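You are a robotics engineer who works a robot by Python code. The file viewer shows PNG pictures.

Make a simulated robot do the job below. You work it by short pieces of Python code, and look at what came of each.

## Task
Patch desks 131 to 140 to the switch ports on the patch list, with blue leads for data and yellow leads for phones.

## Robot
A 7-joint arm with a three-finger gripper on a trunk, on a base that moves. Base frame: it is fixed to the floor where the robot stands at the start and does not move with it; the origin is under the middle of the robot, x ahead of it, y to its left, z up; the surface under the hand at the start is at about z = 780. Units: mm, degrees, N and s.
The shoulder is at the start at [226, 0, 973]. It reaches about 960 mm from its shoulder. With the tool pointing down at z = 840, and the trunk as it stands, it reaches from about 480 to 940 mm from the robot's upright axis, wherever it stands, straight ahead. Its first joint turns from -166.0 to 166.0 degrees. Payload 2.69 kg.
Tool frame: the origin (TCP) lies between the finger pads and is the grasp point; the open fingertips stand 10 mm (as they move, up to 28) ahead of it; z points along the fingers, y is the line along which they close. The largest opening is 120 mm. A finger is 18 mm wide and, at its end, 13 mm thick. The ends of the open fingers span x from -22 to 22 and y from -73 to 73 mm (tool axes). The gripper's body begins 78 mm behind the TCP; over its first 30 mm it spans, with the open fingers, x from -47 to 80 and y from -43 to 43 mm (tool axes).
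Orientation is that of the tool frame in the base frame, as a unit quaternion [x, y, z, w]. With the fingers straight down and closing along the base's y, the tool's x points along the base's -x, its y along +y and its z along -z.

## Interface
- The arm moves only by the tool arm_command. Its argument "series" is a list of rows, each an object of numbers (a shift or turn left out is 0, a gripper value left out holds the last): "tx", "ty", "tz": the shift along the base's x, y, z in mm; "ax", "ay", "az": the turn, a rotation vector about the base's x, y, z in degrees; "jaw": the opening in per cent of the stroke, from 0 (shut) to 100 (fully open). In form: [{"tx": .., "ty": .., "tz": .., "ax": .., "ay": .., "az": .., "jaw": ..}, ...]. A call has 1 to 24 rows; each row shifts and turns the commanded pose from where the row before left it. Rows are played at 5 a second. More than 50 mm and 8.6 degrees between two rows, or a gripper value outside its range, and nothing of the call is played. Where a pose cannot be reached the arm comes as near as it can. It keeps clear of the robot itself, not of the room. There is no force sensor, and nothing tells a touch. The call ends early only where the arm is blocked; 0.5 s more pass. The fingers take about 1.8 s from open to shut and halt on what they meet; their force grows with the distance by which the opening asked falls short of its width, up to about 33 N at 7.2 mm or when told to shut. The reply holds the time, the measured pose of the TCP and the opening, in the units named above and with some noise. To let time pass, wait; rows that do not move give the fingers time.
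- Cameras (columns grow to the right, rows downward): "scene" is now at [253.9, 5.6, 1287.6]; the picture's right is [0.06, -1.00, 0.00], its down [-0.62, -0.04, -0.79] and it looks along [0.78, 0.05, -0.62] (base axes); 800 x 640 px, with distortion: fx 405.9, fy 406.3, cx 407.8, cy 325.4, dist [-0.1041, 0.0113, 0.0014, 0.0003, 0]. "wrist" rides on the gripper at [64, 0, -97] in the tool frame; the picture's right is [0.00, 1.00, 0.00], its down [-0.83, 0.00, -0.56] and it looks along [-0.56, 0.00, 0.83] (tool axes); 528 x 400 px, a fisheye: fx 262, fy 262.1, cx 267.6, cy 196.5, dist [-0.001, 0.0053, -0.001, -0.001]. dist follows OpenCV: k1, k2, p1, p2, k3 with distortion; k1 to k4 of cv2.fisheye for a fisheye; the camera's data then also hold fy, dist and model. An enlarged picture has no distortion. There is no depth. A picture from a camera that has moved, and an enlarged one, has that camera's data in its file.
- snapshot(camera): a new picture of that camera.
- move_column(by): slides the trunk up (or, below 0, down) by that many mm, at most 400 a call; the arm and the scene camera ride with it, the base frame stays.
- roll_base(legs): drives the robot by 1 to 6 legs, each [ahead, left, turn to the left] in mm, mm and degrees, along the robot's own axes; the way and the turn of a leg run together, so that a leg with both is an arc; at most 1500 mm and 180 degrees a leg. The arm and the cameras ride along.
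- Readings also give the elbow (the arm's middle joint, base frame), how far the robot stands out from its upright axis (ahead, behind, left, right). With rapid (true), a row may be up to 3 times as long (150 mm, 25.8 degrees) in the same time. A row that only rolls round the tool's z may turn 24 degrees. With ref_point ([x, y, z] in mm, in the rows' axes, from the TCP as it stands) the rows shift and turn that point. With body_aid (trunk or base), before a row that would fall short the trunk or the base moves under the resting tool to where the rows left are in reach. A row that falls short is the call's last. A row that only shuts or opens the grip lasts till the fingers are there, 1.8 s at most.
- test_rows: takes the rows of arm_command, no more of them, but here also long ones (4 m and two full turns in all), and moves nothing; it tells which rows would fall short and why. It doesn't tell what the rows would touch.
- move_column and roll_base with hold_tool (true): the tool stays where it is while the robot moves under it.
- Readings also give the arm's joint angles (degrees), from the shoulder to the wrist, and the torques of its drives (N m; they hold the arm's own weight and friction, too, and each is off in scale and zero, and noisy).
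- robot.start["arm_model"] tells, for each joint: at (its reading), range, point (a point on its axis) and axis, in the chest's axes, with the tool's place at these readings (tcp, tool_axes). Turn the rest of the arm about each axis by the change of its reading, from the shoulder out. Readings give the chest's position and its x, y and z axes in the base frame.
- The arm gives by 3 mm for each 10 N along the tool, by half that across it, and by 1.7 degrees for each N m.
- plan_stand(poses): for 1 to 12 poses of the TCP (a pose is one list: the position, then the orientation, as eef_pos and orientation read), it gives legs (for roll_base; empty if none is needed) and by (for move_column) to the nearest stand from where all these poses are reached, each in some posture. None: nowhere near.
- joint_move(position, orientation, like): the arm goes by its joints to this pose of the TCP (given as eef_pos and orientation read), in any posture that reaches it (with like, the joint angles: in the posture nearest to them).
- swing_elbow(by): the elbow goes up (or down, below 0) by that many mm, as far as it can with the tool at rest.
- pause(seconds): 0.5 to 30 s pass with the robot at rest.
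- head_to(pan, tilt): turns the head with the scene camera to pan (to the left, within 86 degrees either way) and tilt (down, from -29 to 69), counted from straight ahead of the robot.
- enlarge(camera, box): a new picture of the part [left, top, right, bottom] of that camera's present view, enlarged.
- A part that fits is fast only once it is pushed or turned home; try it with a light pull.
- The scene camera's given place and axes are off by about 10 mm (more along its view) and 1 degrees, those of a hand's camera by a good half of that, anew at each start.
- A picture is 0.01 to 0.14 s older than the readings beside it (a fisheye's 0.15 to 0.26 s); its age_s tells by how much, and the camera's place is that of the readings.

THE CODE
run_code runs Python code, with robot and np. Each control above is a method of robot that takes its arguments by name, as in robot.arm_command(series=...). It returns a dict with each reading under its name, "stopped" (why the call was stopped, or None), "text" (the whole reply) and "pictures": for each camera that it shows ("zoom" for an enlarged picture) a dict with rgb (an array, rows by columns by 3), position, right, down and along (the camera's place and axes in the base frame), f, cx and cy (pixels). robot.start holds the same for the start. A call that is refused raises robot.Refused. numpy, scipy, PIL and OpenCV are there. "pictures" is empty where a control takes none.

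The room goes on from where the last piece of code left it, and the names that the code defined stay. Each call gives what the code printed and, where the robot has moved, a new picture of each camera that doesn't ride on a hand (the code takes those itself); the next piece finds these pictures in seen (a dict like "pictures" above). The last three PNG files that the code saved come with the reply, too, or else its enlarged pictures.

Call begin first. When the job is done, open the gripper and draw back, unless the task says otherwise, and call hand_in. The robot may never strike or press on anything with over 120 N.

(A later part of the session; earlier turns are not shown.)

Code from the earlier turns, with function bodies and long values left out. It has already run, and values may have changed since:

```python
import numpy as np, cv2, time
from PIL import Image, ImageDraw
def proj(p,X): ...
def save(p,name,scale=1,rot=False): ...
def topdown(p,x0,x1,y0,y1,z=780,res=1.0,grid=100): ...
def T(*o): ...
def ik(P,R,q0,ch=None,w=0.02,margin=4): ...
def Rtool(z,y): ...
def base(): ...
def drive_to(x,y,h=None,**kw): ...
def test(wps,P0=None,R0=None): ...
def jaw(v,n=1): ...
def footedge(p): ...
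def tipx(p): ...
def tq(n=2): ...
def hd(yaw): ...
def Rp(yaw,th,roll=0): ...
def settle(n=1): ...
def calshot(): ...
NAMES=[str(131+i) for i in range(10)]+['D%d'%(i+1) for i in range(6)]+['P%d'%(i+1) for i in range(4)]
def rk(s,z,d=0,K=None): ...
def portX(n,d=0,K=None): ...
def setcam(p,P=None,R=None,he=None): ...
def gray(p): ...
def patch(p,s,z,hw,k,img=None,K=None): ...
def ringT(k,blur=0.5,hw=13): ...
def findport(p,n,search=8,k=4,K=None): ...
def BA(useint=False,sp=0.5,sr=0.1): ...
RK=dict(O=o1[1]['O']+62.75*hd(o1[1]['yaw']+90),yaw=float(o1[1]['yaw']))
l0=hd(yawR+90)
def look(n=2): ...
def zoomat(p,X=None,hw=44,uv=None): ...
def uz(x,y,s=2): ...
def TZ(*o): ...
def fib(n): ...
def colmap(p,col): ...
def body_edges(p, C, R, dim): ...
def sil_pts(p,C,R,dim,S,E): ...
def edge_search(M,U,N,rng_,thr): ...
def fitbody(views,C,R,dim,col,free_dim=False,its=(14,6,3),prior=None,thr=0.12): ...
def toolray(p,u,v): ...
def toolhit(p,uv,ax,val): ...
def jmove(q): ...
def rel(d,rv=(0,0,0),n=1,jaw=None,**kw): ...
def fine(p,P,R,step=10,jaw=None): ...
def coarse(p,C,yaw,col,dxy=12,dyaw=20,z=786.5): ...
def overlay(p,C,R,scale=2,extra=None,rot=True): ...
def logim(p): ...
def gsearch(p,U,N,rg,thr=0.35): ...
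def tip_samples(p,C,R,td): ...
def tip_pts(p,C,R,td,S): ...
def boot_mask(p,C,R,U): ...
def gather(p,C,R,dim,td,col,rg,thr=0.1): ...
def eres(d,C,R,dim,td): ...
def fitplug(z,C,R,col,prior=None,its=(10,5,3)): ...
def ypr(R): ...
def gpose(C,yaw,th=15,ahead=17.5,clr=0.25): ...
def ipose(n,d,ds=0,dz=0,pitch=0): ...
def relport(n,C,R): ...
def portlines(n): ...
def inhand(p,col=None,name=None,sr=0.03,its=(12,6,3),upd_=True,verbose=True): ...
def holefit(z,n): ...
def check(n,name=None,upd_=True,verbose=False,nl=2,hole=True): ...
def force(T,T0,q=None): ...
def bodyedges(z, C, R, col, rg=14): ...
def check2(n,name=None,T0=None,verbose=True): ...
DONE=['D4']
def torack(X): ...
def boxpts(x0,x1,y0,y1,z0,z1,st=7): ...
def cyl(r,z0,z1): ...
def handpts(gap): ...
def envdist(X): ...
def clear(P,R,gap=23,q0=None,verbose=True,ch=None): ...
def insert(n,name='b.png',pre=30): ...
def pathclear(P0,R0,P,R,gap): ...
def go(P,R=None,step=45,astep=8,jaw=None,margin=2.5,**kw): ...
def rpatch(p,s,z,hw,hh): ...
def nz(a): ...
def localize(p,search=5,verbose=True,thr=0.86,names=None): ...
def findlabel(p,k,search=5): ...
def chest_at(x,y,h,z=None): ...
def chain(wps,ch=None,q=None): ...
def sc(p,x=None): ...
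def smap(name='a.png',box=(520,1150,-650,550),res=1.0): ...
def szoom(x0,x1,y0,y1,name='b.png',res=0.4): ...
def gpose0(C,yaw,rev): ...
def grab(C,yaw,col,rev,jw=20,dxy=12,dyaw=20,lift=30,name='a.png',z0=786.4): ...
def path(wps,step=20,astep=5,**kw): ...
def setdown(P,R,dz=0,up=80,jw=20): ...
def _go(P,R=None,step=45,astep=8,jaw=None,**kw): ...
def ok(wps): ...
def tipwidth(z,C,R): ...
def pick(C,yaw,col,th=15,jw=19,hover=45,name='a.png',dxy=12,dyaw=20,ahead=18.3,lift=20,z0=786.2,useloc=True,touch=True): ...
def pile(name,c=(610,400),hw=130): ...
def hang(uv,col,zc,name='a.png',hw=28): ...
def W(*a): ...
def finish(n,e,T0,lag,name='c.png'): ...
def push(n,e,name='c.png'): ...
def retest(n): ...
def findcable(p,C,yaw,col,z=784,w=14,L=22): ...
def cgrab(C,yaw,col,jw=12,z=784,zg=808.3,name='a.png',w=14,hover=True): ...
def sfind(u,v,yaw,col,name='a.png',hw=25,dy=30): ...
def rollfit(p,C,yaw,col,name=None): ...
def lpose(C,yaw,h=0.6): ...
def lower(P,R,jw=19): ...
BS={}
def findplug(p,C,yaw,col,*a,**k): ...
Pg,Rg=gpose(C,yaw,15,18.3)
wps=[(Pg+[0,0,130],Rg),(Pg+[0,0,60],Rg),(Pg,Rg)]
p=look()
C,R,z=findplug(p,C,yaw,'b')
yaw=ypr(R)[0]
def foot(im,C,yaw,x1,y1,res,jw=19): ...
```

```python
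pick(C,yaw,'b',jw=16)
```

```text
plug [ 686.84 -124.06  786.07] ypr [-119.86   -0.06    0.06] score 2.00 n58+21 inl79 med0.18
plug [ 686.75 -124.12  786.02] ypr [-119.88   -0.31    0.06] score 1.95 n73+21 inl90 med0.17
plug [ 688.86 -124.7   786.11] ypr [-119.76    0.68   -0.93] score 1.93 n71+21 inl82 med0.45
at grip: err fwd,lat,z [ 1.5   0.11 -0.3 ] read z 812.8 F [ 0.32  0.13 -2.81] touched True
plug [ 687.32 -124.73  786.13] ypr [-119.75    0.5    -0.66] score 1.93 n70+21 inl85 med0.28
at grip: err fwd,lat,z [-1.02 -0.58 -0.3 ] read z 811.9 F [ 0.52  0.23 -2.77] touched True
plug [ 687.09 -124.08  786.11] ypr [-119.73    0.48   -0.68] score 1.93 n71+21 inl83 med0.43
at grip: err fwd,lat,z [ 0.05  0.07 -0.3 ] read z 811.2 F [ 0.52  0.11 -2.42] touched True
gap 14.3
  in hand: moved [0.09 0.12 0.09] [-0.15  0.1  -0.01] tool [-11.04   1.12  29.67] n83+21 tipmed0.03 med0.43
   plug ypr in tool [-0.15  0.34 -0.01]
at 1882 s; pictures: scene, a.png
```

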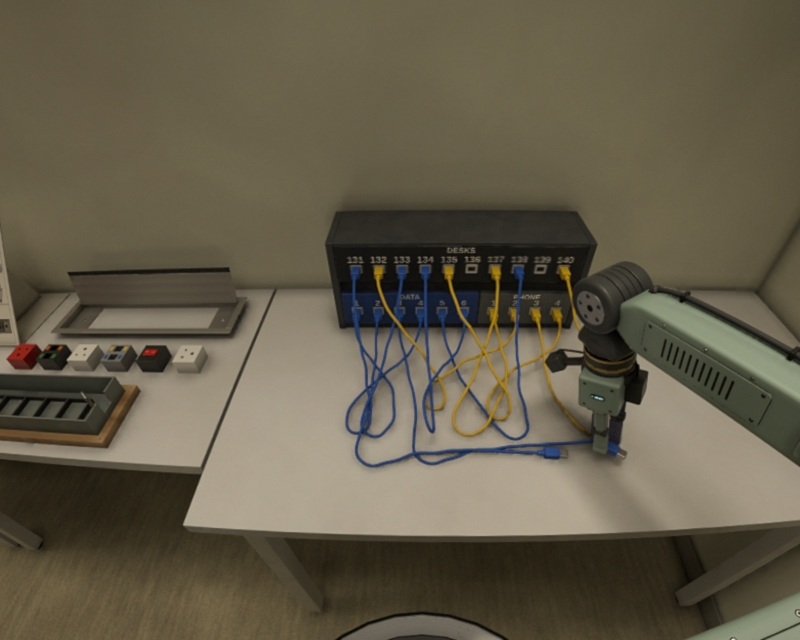

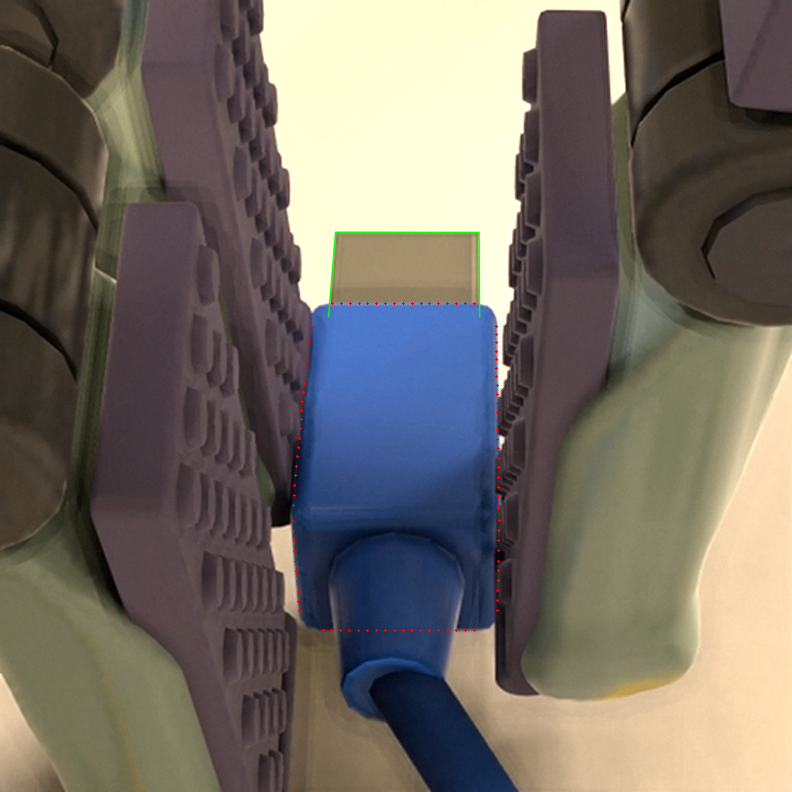

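```python
wps=W((720,-140,890,-105,15),(770,-160,930,-85,15));chain(wps);assert ok(wps);path(wps,step=10,astep=4)
settle();pile('b.png',c=(470,400),hw=140)
```

```text
clear hand(rack,back,right) [200. 335. 471.] arm [219. 322. 394.] ik err 0.0 [ 88. 105. -89. 108.  94. -97. 132.]
clear hand(rack,back,right) [170. 305. 452.] arm [220. 295. 401.] ik err 0.0 [ 84. 106. -86.  99.  92. -96. 107.]
every row is in reach
at 1887 s; pictures: scene, b.png
```

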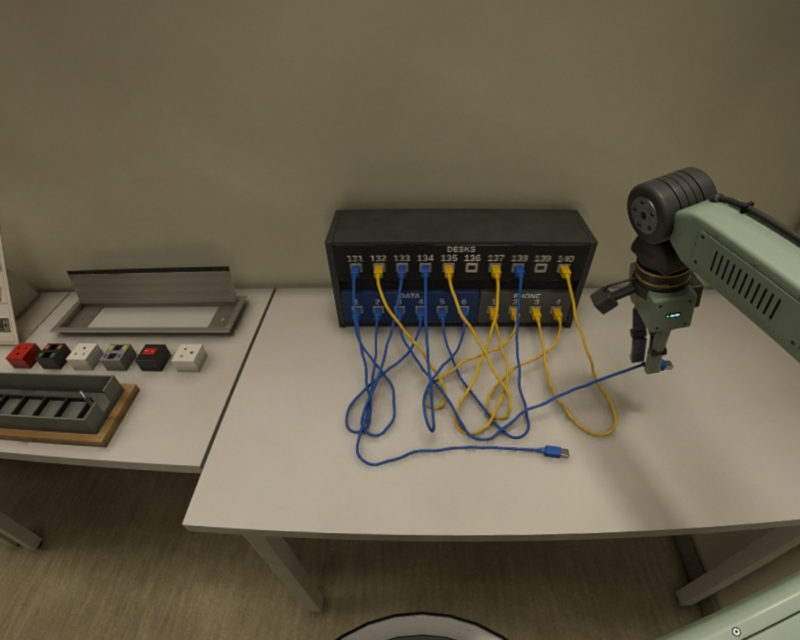

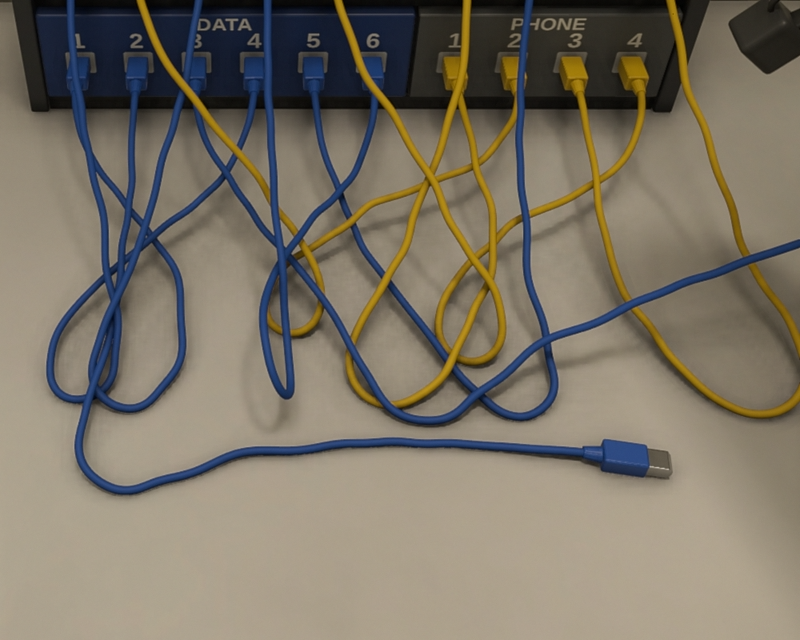

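```python
wps=W((770,-110,1000,-50,15),(790,-45,1000,-5,15))+[ipose('139',60),ipose('139',45)];chain(wps+[ipose('139',-13.3)]);assert ok(wps+[ipose('139',-13.3)]);path(wps,step=15,astep=5)
save(look(),'a.png',2,rot=True)
print(insert('139'));print(DONE)
```

```text
clear hand(rack,back,right) [171. 307. 498.] arm [289. 325. 405.] ik err 0.0 [ 86. 108. -75. 104.  97. -97.  77.]
clear hand(rack,back,right) [147. 286. 549.] arm [288. 323. 399.] ik err 0.0 [ 83. 102. -70. 106.  98. -94.  38.]
clear hand(rack,back,right) [ 75. 214. 550.] arm [206. 250. 413.] ik err 0.0 [ 73.  98. -76.  94.  93. -89.  23.]
clear hand(rack,back,right) [ 60. 199. 550.] arm [197. 235. 419.] ik err 0.0 [ 71.  98. -77.  91.  93. -89.  22.]
clear hand(rack,back,right) [  2. 141. 550.] arm [167. 176. 448.] ik err 0.0 [ 61.  99. -79.  77.  92. -88.  17.]
every row is in reach
  in hand: moved [ 0.   -0.15 -0.01] [-0.61 -0.16  0.01] tool [-11.05   0.97  29.68] n85+21 tipmed0.07 med0.36
139 d,s,z [29.16  0.4   0.05] ypr [-0.37 -0.31 -0.11] tool [-11.05   0.97  29.68] np 11 hole [nan nan nan] T [ 1.69 29.87  8.3  -0.72 -0.27  0.53]
139 d,s,z [ 5.67 -0.66  0.66] ypr [-0.07 -0.55  0.01] tool [-10.92   0.98  29.75] np 8 hole [ 0.54 -0.72  0.04] T [ 1.31 31.05  8.05 -0.58 -0.27  0.48]
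139 d,s,z [ 2.67 -0.49  0.91] ypr [-0.01 -0.01 -0.03] tool [-10.93   0.97  29.76] np 8 hole [ 0.54 -0.73  0.09] T [ 1.45 31.48  8.13 -0.38 -0.27  0.52]
139 d,s,z [ 1.69 -0.48 -0.22] ypr [ 0.   -0.01  0.03] tool [-10.94   0.96  29.76] np 10 hole [ 0.5  -0.68  0.02] T [ 1.55 31.57  7.9  -0.8  -0.25  0.49]
139 d,s,z [ 0.66  0.5  -0.22] ypr [-0.11 -0.06 -0.01] tool [-10.93   0.95  29.77] np 9 hole [ 0.52 -0.66  0.11] T [ 1.29 31.66  8.18 -0.64 -0.22  0.49]
139 d,s,z [ 1.74  0.5  -0.33] ypr [-0.18 -0.06  0.03] tool [-10.94   0.99  29.77] np 8 hole [ 0.47 -0.61 -0.  ] T [ 1.44 31.61  7.88 -0.58 -0.27  0.46]
139 d,s,z [ 1.69 -0.48 -0.32] ypr [-0.03  0.02 -0.01] tool [-10.94   0.96  29.77] np 9 hole [ 0.53 -0.71  0.09] T [ 1.58 31.56  8.09 -0.64 -0.26  0.47]
139 d,s,z [ 1.64 -0.47  0.63] ypr [-0.  -0.1  0. ] tool [-10.94   0.96  29.78] np 9 hole [ 0.51 -0.71  0.14] T [ 1.43 31.34  8.03 -0.51 -0.26  0.48]
139 d,s,z [-0.86  0.68  0.58] ypr [-0.01 -0.09  0.01] slip [-0.02  0.44] np 9 F [0.16 0.06 0.01]
139 d,s,z [-2.85  0.83 -0.18] ypr [-0.03  0.01 -0.01] slip [0.34 0.1 ] np 9 F [1.54 0.11 0.37]
139 d,s,z [-4.36  0.85 -0.24] ypr [-0.01  0.11  0.01] slip [0.3  0.15] np 10 F [3.79 0.45 0.31]
139 d,s,z [-7.    0.79 -0.21] ypr [-0.04  0.09  0.05] slip [0.27 0.33] np 10 F [ 4.25 -0.26  0.51]
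139 d,s,z [-8.36  0.6  -0.21] ypr [-0.03  0.4   0.06] slip [0.26 0.31] np 10 F [ 9.78 -0.13  0.44]
139 d,s,z [-11.55   0.55  -0.2 ] ypr [-0.19  0.63  0.01] slip [0.15 0.33] np 9 F [10.05  1.5   0.71]
139 d,s,z [-13.45   0.5   -0.2 ] ypr [0.   0.65 0.07] slip [0.32 0.33] np 9 F [10.76  0.28  0.7 ]
139 d,s,z [-13.44   0.46  -0.2 ] ypr [-0.11  0.69  0.01] slip [0.31 0.31] np 9 F [12.05  1.57  0.18]
139 d,s,z [-13.48   0.44  -0.2 ] ypr [0.07 0.88 0.12] slip [0.3  0.29] np 8 F [18.85 -0.01 -1.67]
139 d,s,z [-13.54   0.49  -0.12] ypr [ 0.04 -0.02  0.06] slip [0.31 0.46] np 9 F [ 0.29 -0.04 -1.61]
139 d,s,z [-13.46   0.47  -0.1 ] ypr [-0.16 -0.15 -0.05] slip [0.31 0.29] np 9 F [-4.59  1.8  -0.35]
SEATED 139 depth 13.48 pull 4.6 N
True
['D4', 'D1', 'D2', '131', 'D3', '133', 'D5', 'P4', 'P3', '140', 'P2', '132', 'D6', '134', 'P1', '137', '135', '138', '139']
at 1927 s; pictures: scene, a.png, b.png, c.png
```

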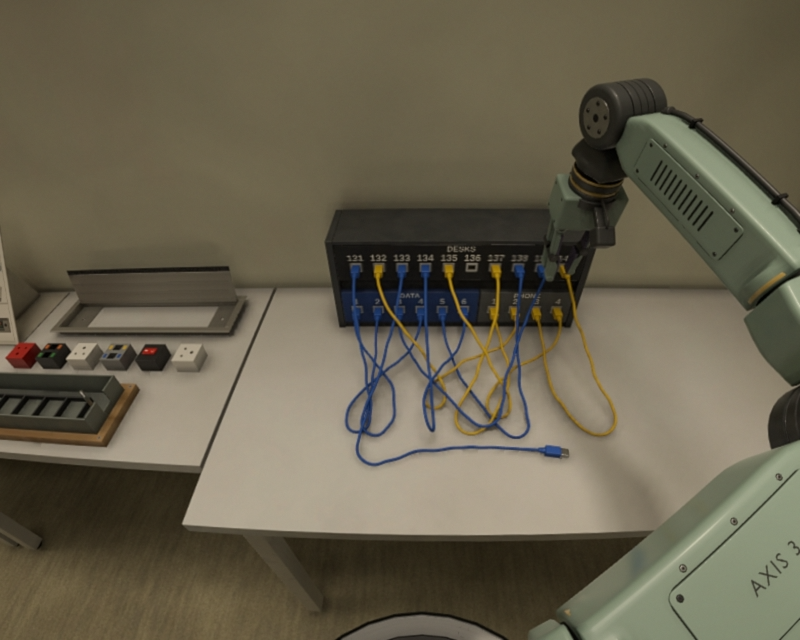

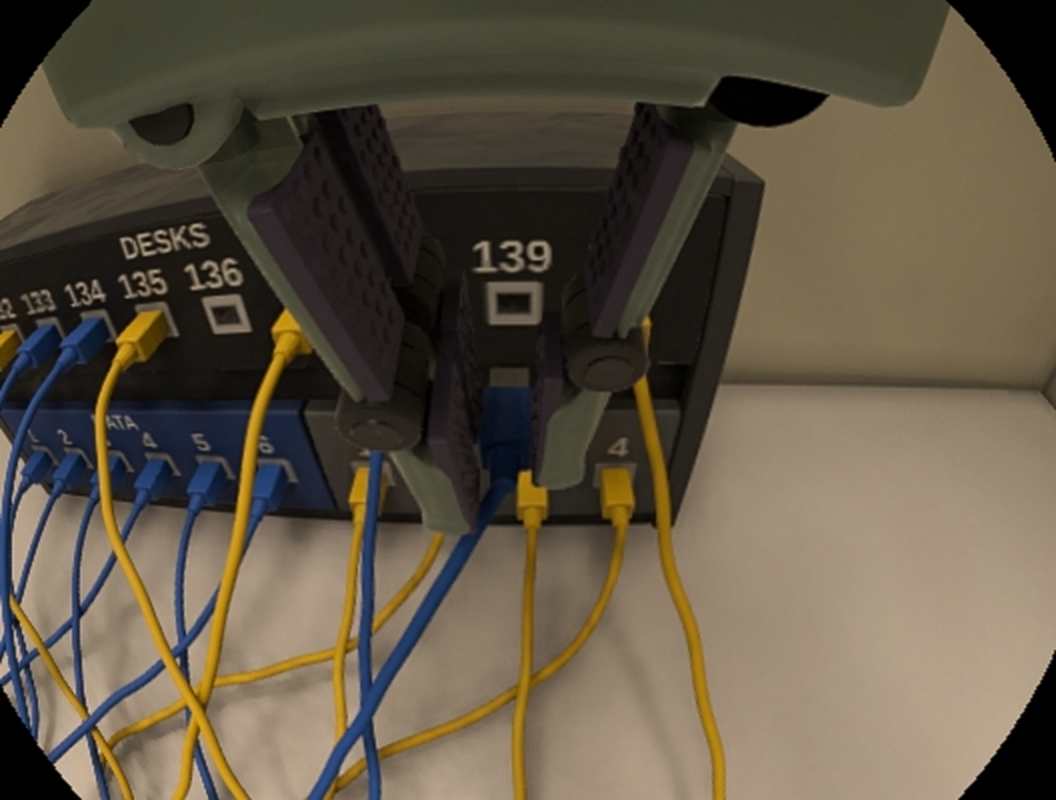

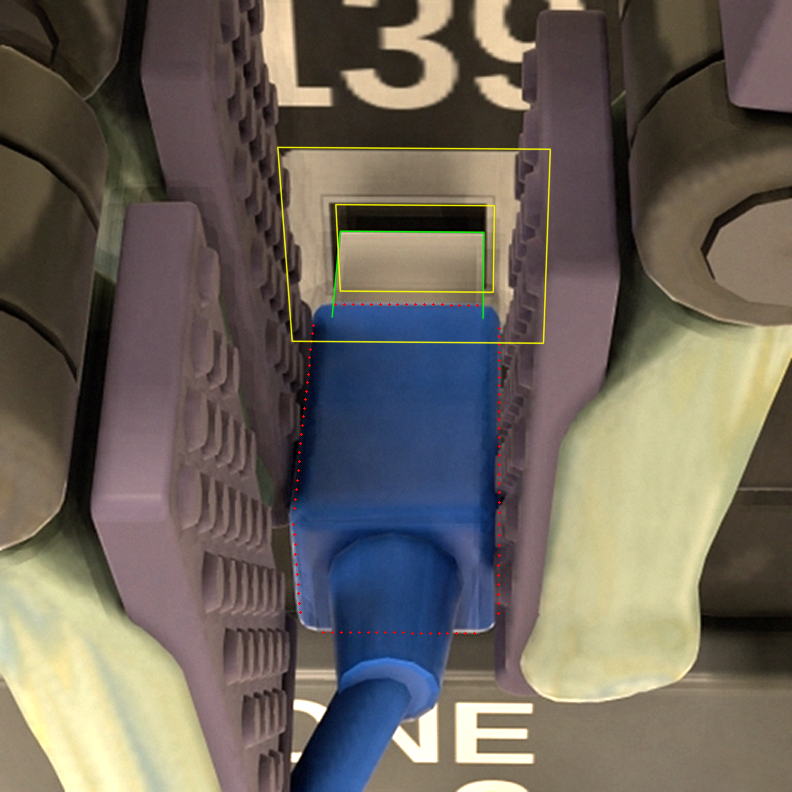

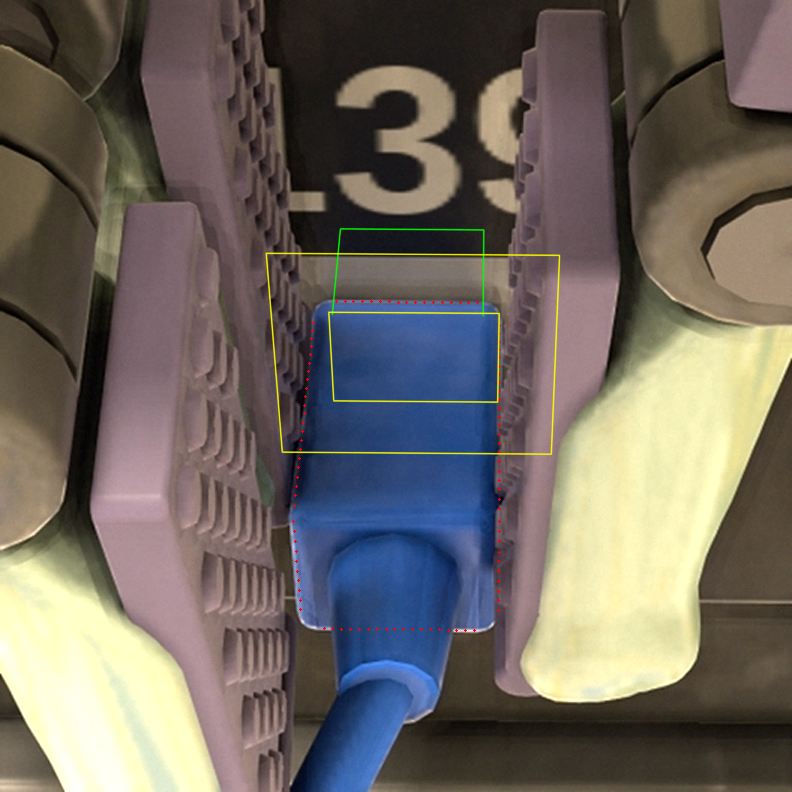

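```python
go(np.array([780,-30,1040.]),Rp(-10,15),step=30)
C=np.array([679,-39,786.]);yaw=-88;Pg,Rg=gpose(C,yaw,15,18.3);wps=W((720,-20,1010,-60,15))+[(Pg+[0,0,130],Rg),(Pg+[0,0,60],Rg),(Pg,Rg)];chain(wps);assert ok(wps)
path(wps[:3],step=30,jaw=70);p=look();C,R,z=findplug(p,C,yaw,'b');yaw=ypr(R)[0]
foot(topdown(p,610,790,-110,90,784,0.25,50),C,yaw,790,90,0.25).save('a.png')
```

```text
clear hand(rack,back,right) [212. 343. 595.] arm [317. 354. 426.] ik err 0.0 [ 86. 117. -73. 116. 107. -95. 101.]
clear hand(rack,back,right) [243. 378. 600.] arm [285. 367. 426.] ik err 0.0 [ 88. 118. -81. 124. 107. -92. 133.]
clear hand(rack,back,right) [240. 378. 600.] arm [252. 367. 414.] ik err 0.0 [ 85. 114. -90. 127.  98. -87. 137.]
clear hand(rack,back,right) [239. 378. 600.] arm [234. 367. 405.] ik err 0.0 [ 82. 109. -99. 128.  90. -83. 141.]
every row is in reach
plug [682.09 -40.38 786.34] ypr [-91.64  -0.27   2.95] score 2.00 n58+21 inl75 med0.36
at 1935 s; pictures: scene, a.png
```

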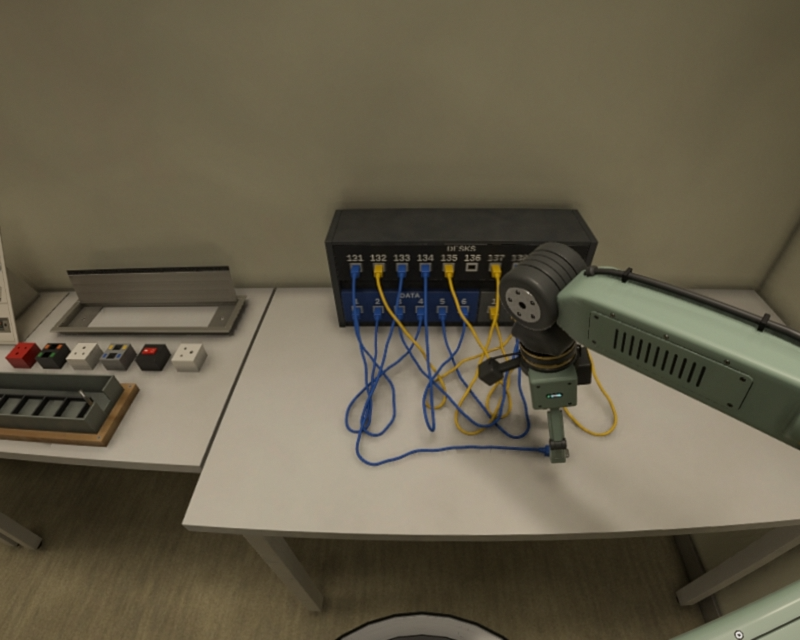

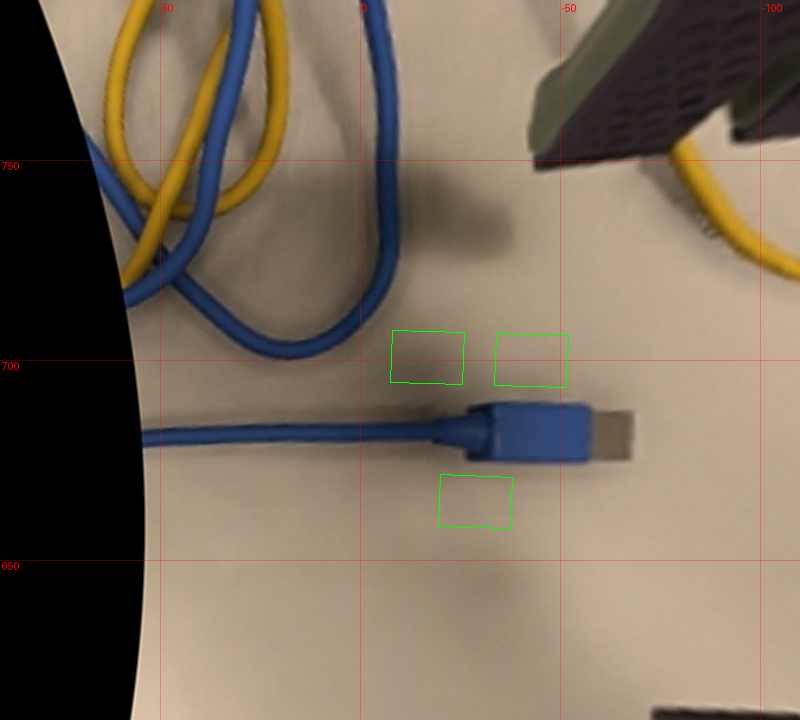

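```python
pick(C,yaw,'b',jw=18)
wps=W((670,0,900,-80,15),(670,70,1020,-50,15),(700,90,1130,-20,18));chain(wps);assert ok(wps);path(wps,step=14,astep=5)
p=look();save(p,'c.png',2,rot=True);pile('b.png',c=(420,380),hw=120)
```

```text
plug [682.47 -40.34 786.25] ypr [-91.65  -0.3   -0.68] score 2.00 n58+21 inl79 med0.14
plug [682.41 -41.16 786.38] ypr [-91.79  -0.52  -1.26] score 2.00 n71+21 inl92 med0.23
plug [683.19 -40.11 786.18] ypr [-91.75   0.1   -0.51] score 2.00 n70+21 inl91 med0.13
at grip: err fwd,lat,z [ 1.04 -0.77 -0.3 ] read z 813.1 F [ 0.09 -0.04 -2.31] touched True
plug [681.78 -39.97 786.12] ypr [-91.8    0.14  -0.63] score 2.00 n71+21 inl92 med0.31
at grip: err fwd,lat,z [ 0.16  0.1  -0.3 ] read z 812.5 F [-0.15  0.57 -3.25] touched True
gap 14.8
  in hand: moved [0.32 0.12 0.33] [-0.53 -0.27  0.01] tool [-11.28   1.12  29.43] n86+21 tipmed0.11 med0.31
   plug ypr in tool [-0.53 -0.2   0.01]
clear hand(rack,back,right) [250. 388. 625.] arm [275. 380. 405.] ik err 0.0 [ 85. 108. -82. 130.  98. -94. 133.]
clear hand(rack,back,right) [248. 384. 689.] arm [359. 401. 425.] ik err 0.0 [  79.  112.  -63.  126.  110. -102.  110.]
clear hand(rack,back,right) [251. 353. 698.] arm [434. 401. 441.] ik err 0.0 [  74.  114.  -51.  113.  111. -109.   77.]
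every row is in reach
at 1957 s; pictures: scene, a.png, c.png, b.png
```

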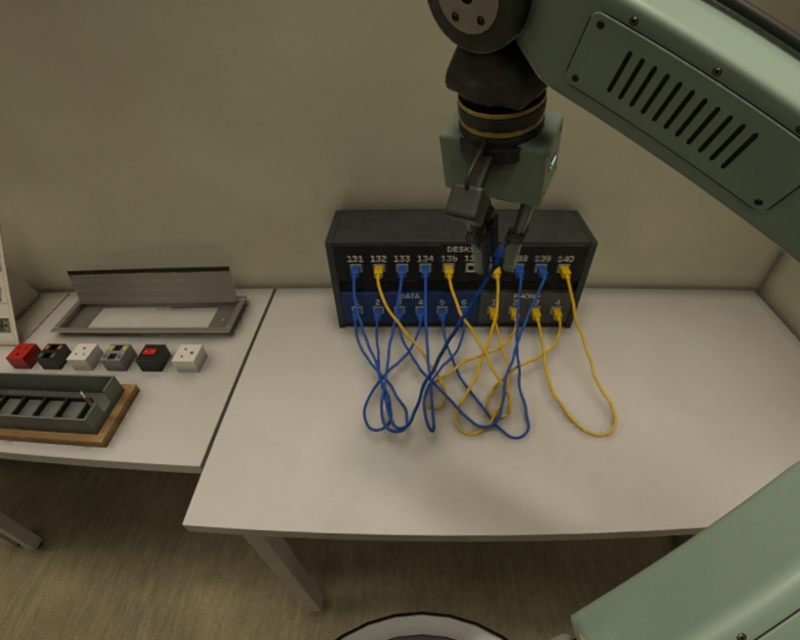

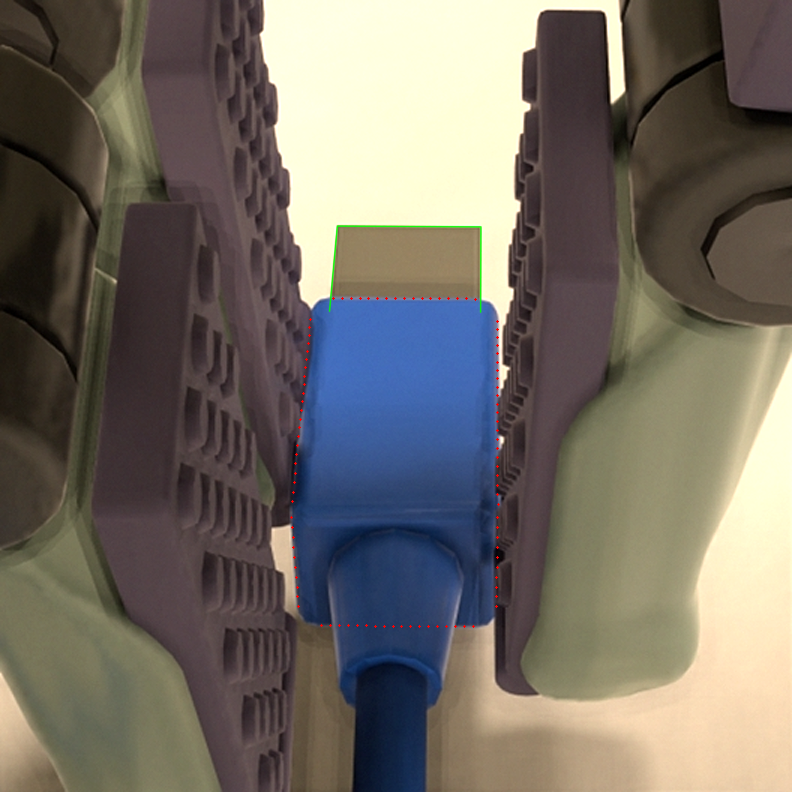

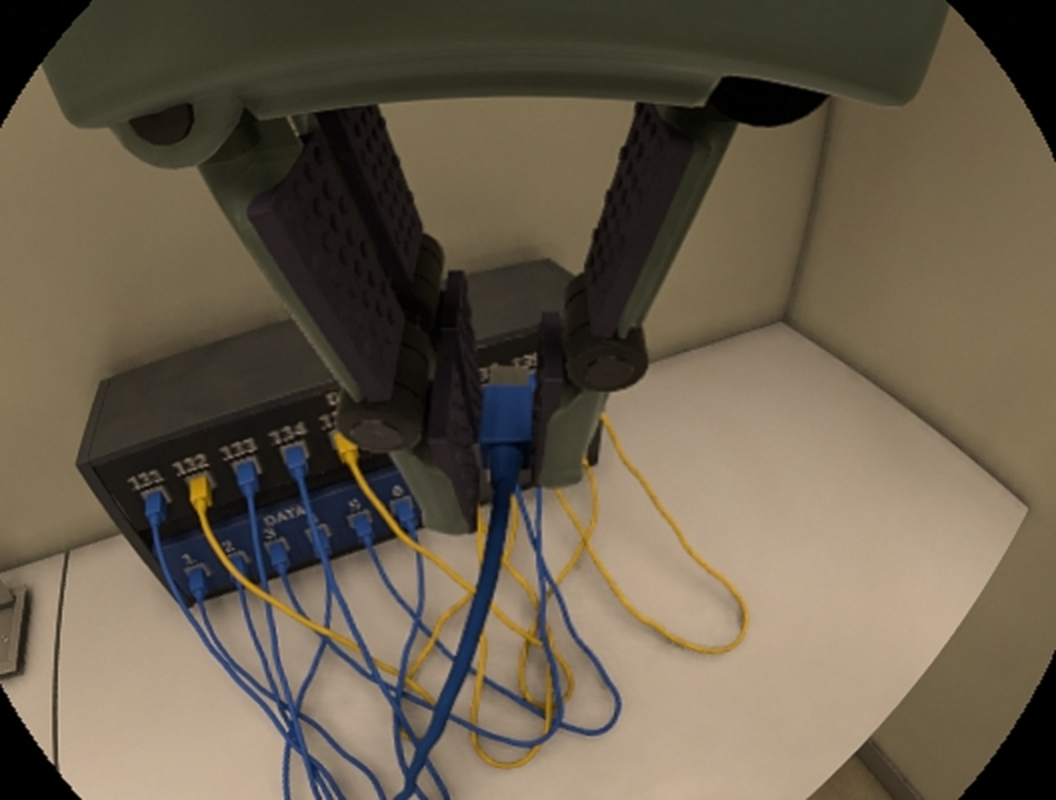

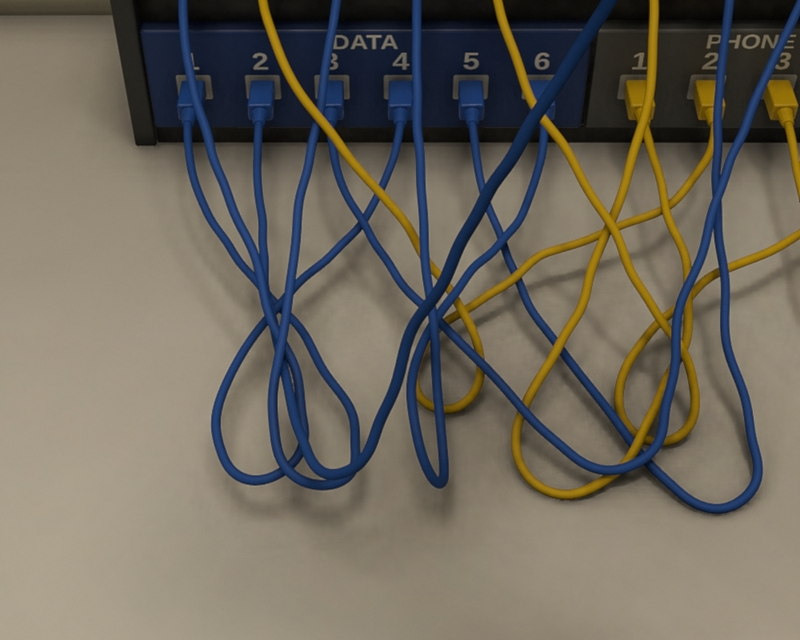

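```python
wps=W((790,88,1020,3,15))+[ipose('136',60),ipose('136',45)];chain(wps+[ipose('136',-13.3)]);assert ok(wps+[ipose('136',-13.3)]);path(wps,step=15,astep=4)
save(look(),'a.png',2,rot=True)
print(insert('136'));print(DONE,len(DONE))
```

```text
clear hand(rack,back,right) [134. 272. 681.] arm [293. 308. 429.] ik err 0.0 [ 68. 103. -66. 109.  99. -98.  48.]
clear hand(rack,back,right) [ 75. 214. 675.] arm [205. 247. 440.] ik err 0.0 [ 63.  98. -74. 102.  91. -92.  40.]
clear hand(rack,back,right) [ 60. 199. 675.] arm [196. 232. 447.] ik err 0.0 [ 61.  98. -75.  99.  91. -92.  39.]
clear hand(rack,back,right) [  2. 141. 675.] arm [166. 174. 478.] ik err 0.0 [ 53.  98. -77.  85.  89. -91.  33.]
every row is in reach
  in hand: moved [ 0.01 -0.13 -0.  ] [-0.36 -0.22  0.01] tool [-11.3    0.99  29.44] n77+21 tipmed0.08 med0.60
136 d,s,z [30.71 -0.51 -0.34] ypr [-0.63 -0.08 -0.2 ] tool [-11.3    0.99  29.44] np 14 hole [nan nan nan] T [ 1.56 27.95  8.28 -0.56 -0.42  0.39]
136 d,s,z [ 4.81  0.3  -0.2 ] ypr [-0.24 -0.66 -0.2 ] tool [-11.17   1.03  29.5 ] np 12 hole [ 0.48 -0.6   0.01] T [ 1.36 29.52  8.18 -0.65 -0.41  0.41]
136 d,s,z [2.96 0.75 0.41] ypr [-0.23 -0.2   0.31] tool [-11.17   1.15  29.51] np 12 hole [ 0.36 -0.52  0.  ] T [ 1.52 29.89  8.32 -0.43 -0.38  0.41]
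136 d,s,z [ 0.93 -0.22 -0.64] ypr [-0.07 -0.26  0.33] tool [-11.16   1.1   29.51] np 14 hole [ 0.37 -0.5   0.05] T [ 1.46 30.11  8.09 -0.57 -0.34  0.4 ]
136 d,s,z [-1.12  0.23 -0.74] ypr [-0.06 -0.24  0.33] slip [-0.   0.6] np 14 F [ 0.07 -0.03 -0.21]
136 d,s,z [-3.29  0.26 -0.66] ypr [-0.04 -0.13  0.34] slip [0.8  0.74] np 14 F [ 2.37 -0.17  0.35]
136 d,s,z [-6.04  0.4  -0.63] ypr [-0.04 -0.07  0.34] slip [0.78 0.66] np 14 F [3.16 0.25 0.85]
136 d,s,z [-8.04  0.53 -0.62] ypr [-0.03  0.15  0.28] slip [0.73 0.66] np 14 F [8.23 1.2  0.1 ]
136 d,s,z [-10.68   0.43  -0.61] ypr [0.   0.16 0.32] slip [0.76 0.65] np 14 F [10.1   0.81 -1.22]
136 d,s,z [-11.32   0.43  -0.57] ypr [-0.02  0.12  0.3 ] slip [0.77 0.67] np 14 F [ 9.82  0.89 -1.29]
136 d,s,z [-12.47   0.45  -0.53] ypr [-0.03  0.13  0.31] slip [0.77 0.67] np 12 F [ 9.57  1.06 -0.93]
136 d,s,z [-13.47   0.52  -0.52] ypr [-0.05  0.26  0.29] slip [0.79 0.67] np 11 F [11.48  1.08 -1.24]
136 d,s,z [-13.61   0.47  -0.54] ypr [-0.01  0.69  0.3 ] slip [0.8  0.66] np 13 F [18.56  1.39 -1.32]
136 d,s,z [-13.49   0.46  -0.44] ypr [-0.05 -0.36  0.32] slip [0.81 0.64] np 12 F [-3.03 -0.21  0.43]
SEATED 136 depth 13.61 pull 3.0 N
True
['D4', 'D1', 'D2', '131', 'D3', '133', 'D5', 'P4', 'P3', '140', 'P2', '132', 'D6', '134', 'P1', '137', '135', '138', '139', '136'] 20
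at 1989 s; pictures: scene, a.png, b.png, c.png
```

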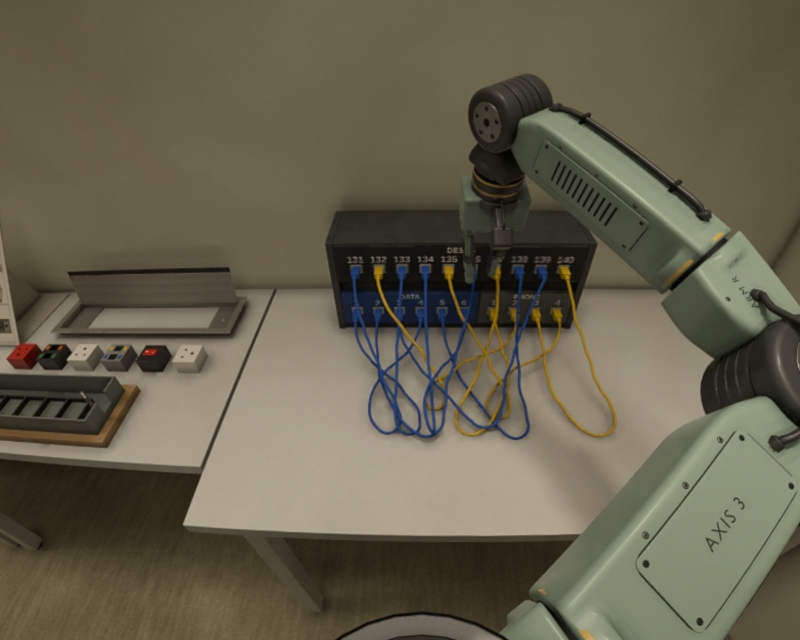

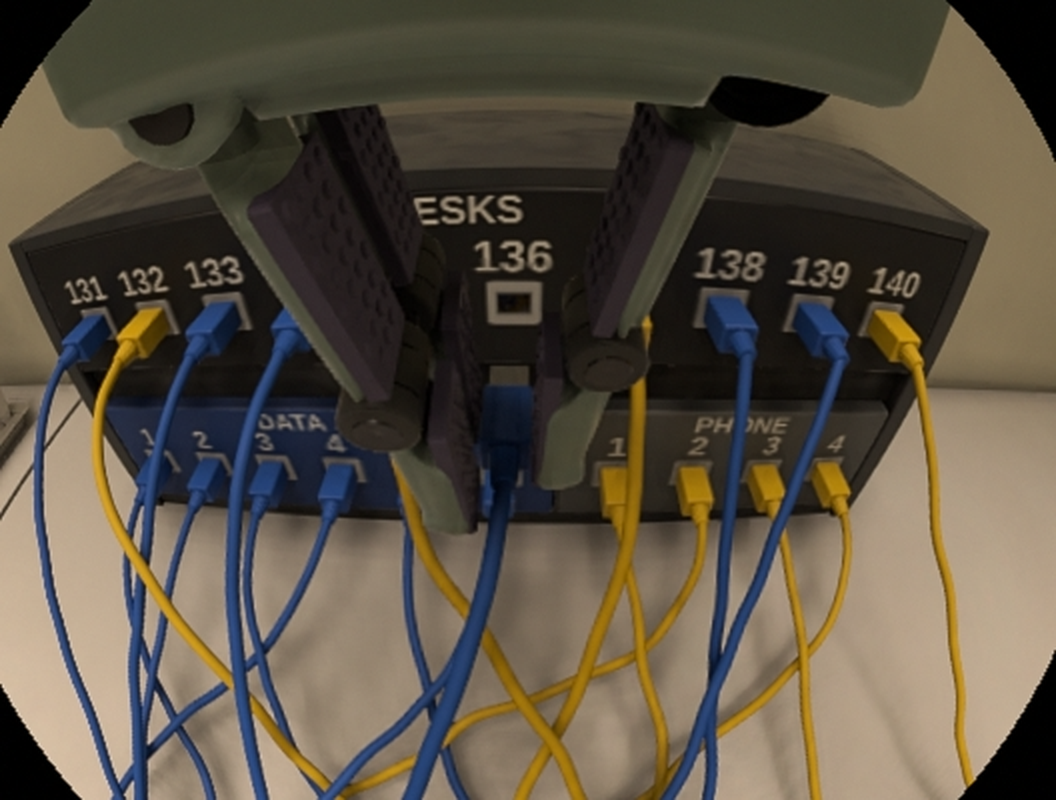

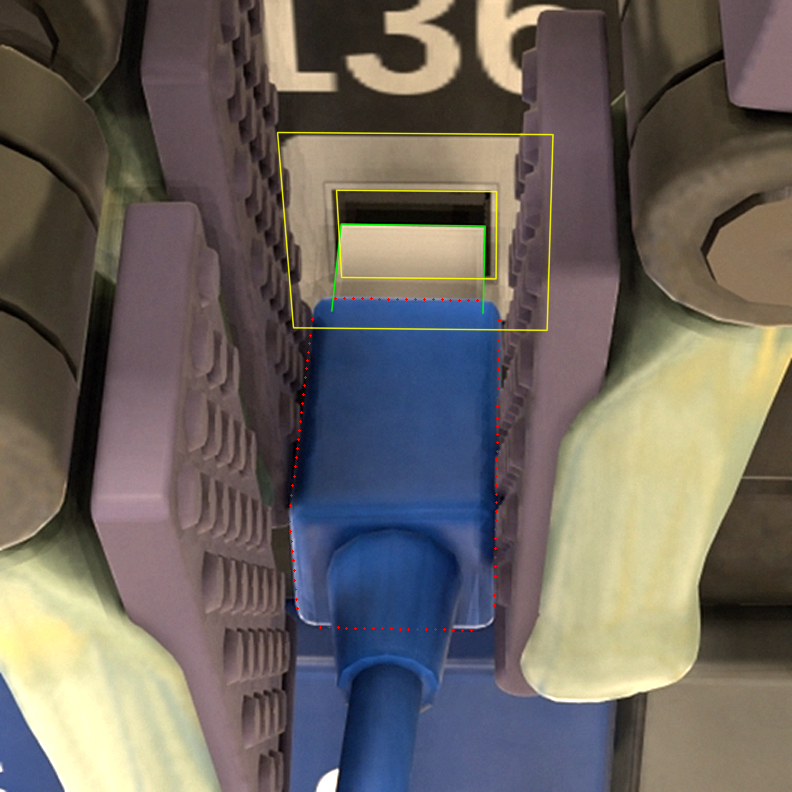

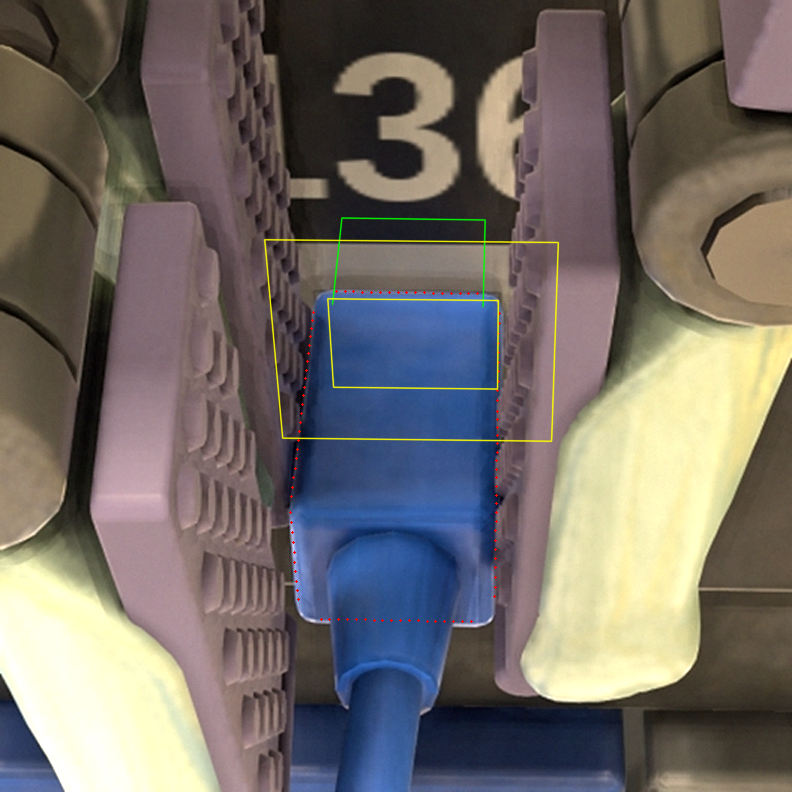

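```python
def flushviews(ss=(150,40,-70,-180)):
    V=[]
    for s in ss:
        w=[(rk(s,1040,30),Rp(RK['yaw']-90,0))];assert ok(w);go(*w[0],step=30,jaw=100);p=localize(look(),verbose=False);V.append(p)
        for n in NAMES:
            sn=(portX(n)-RK_O)@l0;sc_=(p['position']-RK_O)@l0;ds=sc_-sn
            lo,hi=((15,125) if n[0]=='1' else (35,145))
            if lo<=ds<hi or (s==ss[0] and ds<lo): FL[n]=zoomat(p,portX(n,8),44)
    return V
RK_O=rk(0,830,0);FL={}
go(np.array([800,120,1070.]),Rp(-30,5),step=30)
w=[(rk(150,1060,80),Rp(RK['yaw']-90,0))]+[(rk(s,1040,30),Rp(RK['yaw']-90,0)) for s in (150,40,-70,-180)];chain(w);assert ok(w);go(*w[0],step=30)
V=flushviews();print(sorted(FL))
def mosaic(names,fn,sz=320):
    M=Image.new('RGB',(sz*5,sz*2))
    for i,n in enumerate(names):
        if n not in FL: continue
        z=FL[n];uv=proj(z,portX(n,8))[0];h=130 if n[0]=='1' else 90
        im=Image.fromarray(z['rgb']).crop((int(uv[0]-h),int(uv[1]-h),int(uv[0]+h),int(uv[1]+h))).resize((sz,sz),Image.LANCZOS);ImageDraw.Draw(im).text((4,4),n,fill=(255,0,0));M.paste(im,((i%5)*sz,(i//5)*sz))
    M.save(fn)
UP=[str(k) for k in range(131,141)];LO=['D1','D2','D3','D4','D5','D6','P1','P2','P3','P4']
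mosaic(UP,'a.png');mosaic(LO,'b.png');save(V[1],'c.png',2)
```

```text
clear hand(rack,back,right) [ 75. 173. 847.] arm [269. 164. 597.] ik err 0.0 [  32.  114.  -81.   73.  111. -105.  135.]
clear hand(rack,back,right) [ 32. 123. 847.] arm [241. 114. 633.] ik err 0.0 [  25.  112.  -85.   60.  107. -105.  128.]
clear hand(rack,back,right) [ 32. 123. 737.] arm [241. 114. 573.] ik err 0.0 [  36.  112.  -84.   61.  107. -105.  119.]
clear hand(rack,back,right) [ 32. 123. 627.] arm [241. 114. 538.] ik err 0.0 [  43.  111.  -84.   55.  105. -106.  106.]
clear hand(rack,back,right) [ 32. 123. 517.] arm [241. 114. 509.] ik err 0.0 [  44.  110.  -87.   39.  101. -107.   88.]
every row is in reach
every row is in reach
every row is in reach
every row is in reach
every row is in reach
['131', '132', '133', '134', '135', '136', '137', '138', '139', '140', 'D1', 'D2', 'D3', 'D4', 'D5', 'D6', 'P1', 'P2', 'P3', 'P4']
at 2002 s; pictures: scene, a.png, b.png, c.png
```

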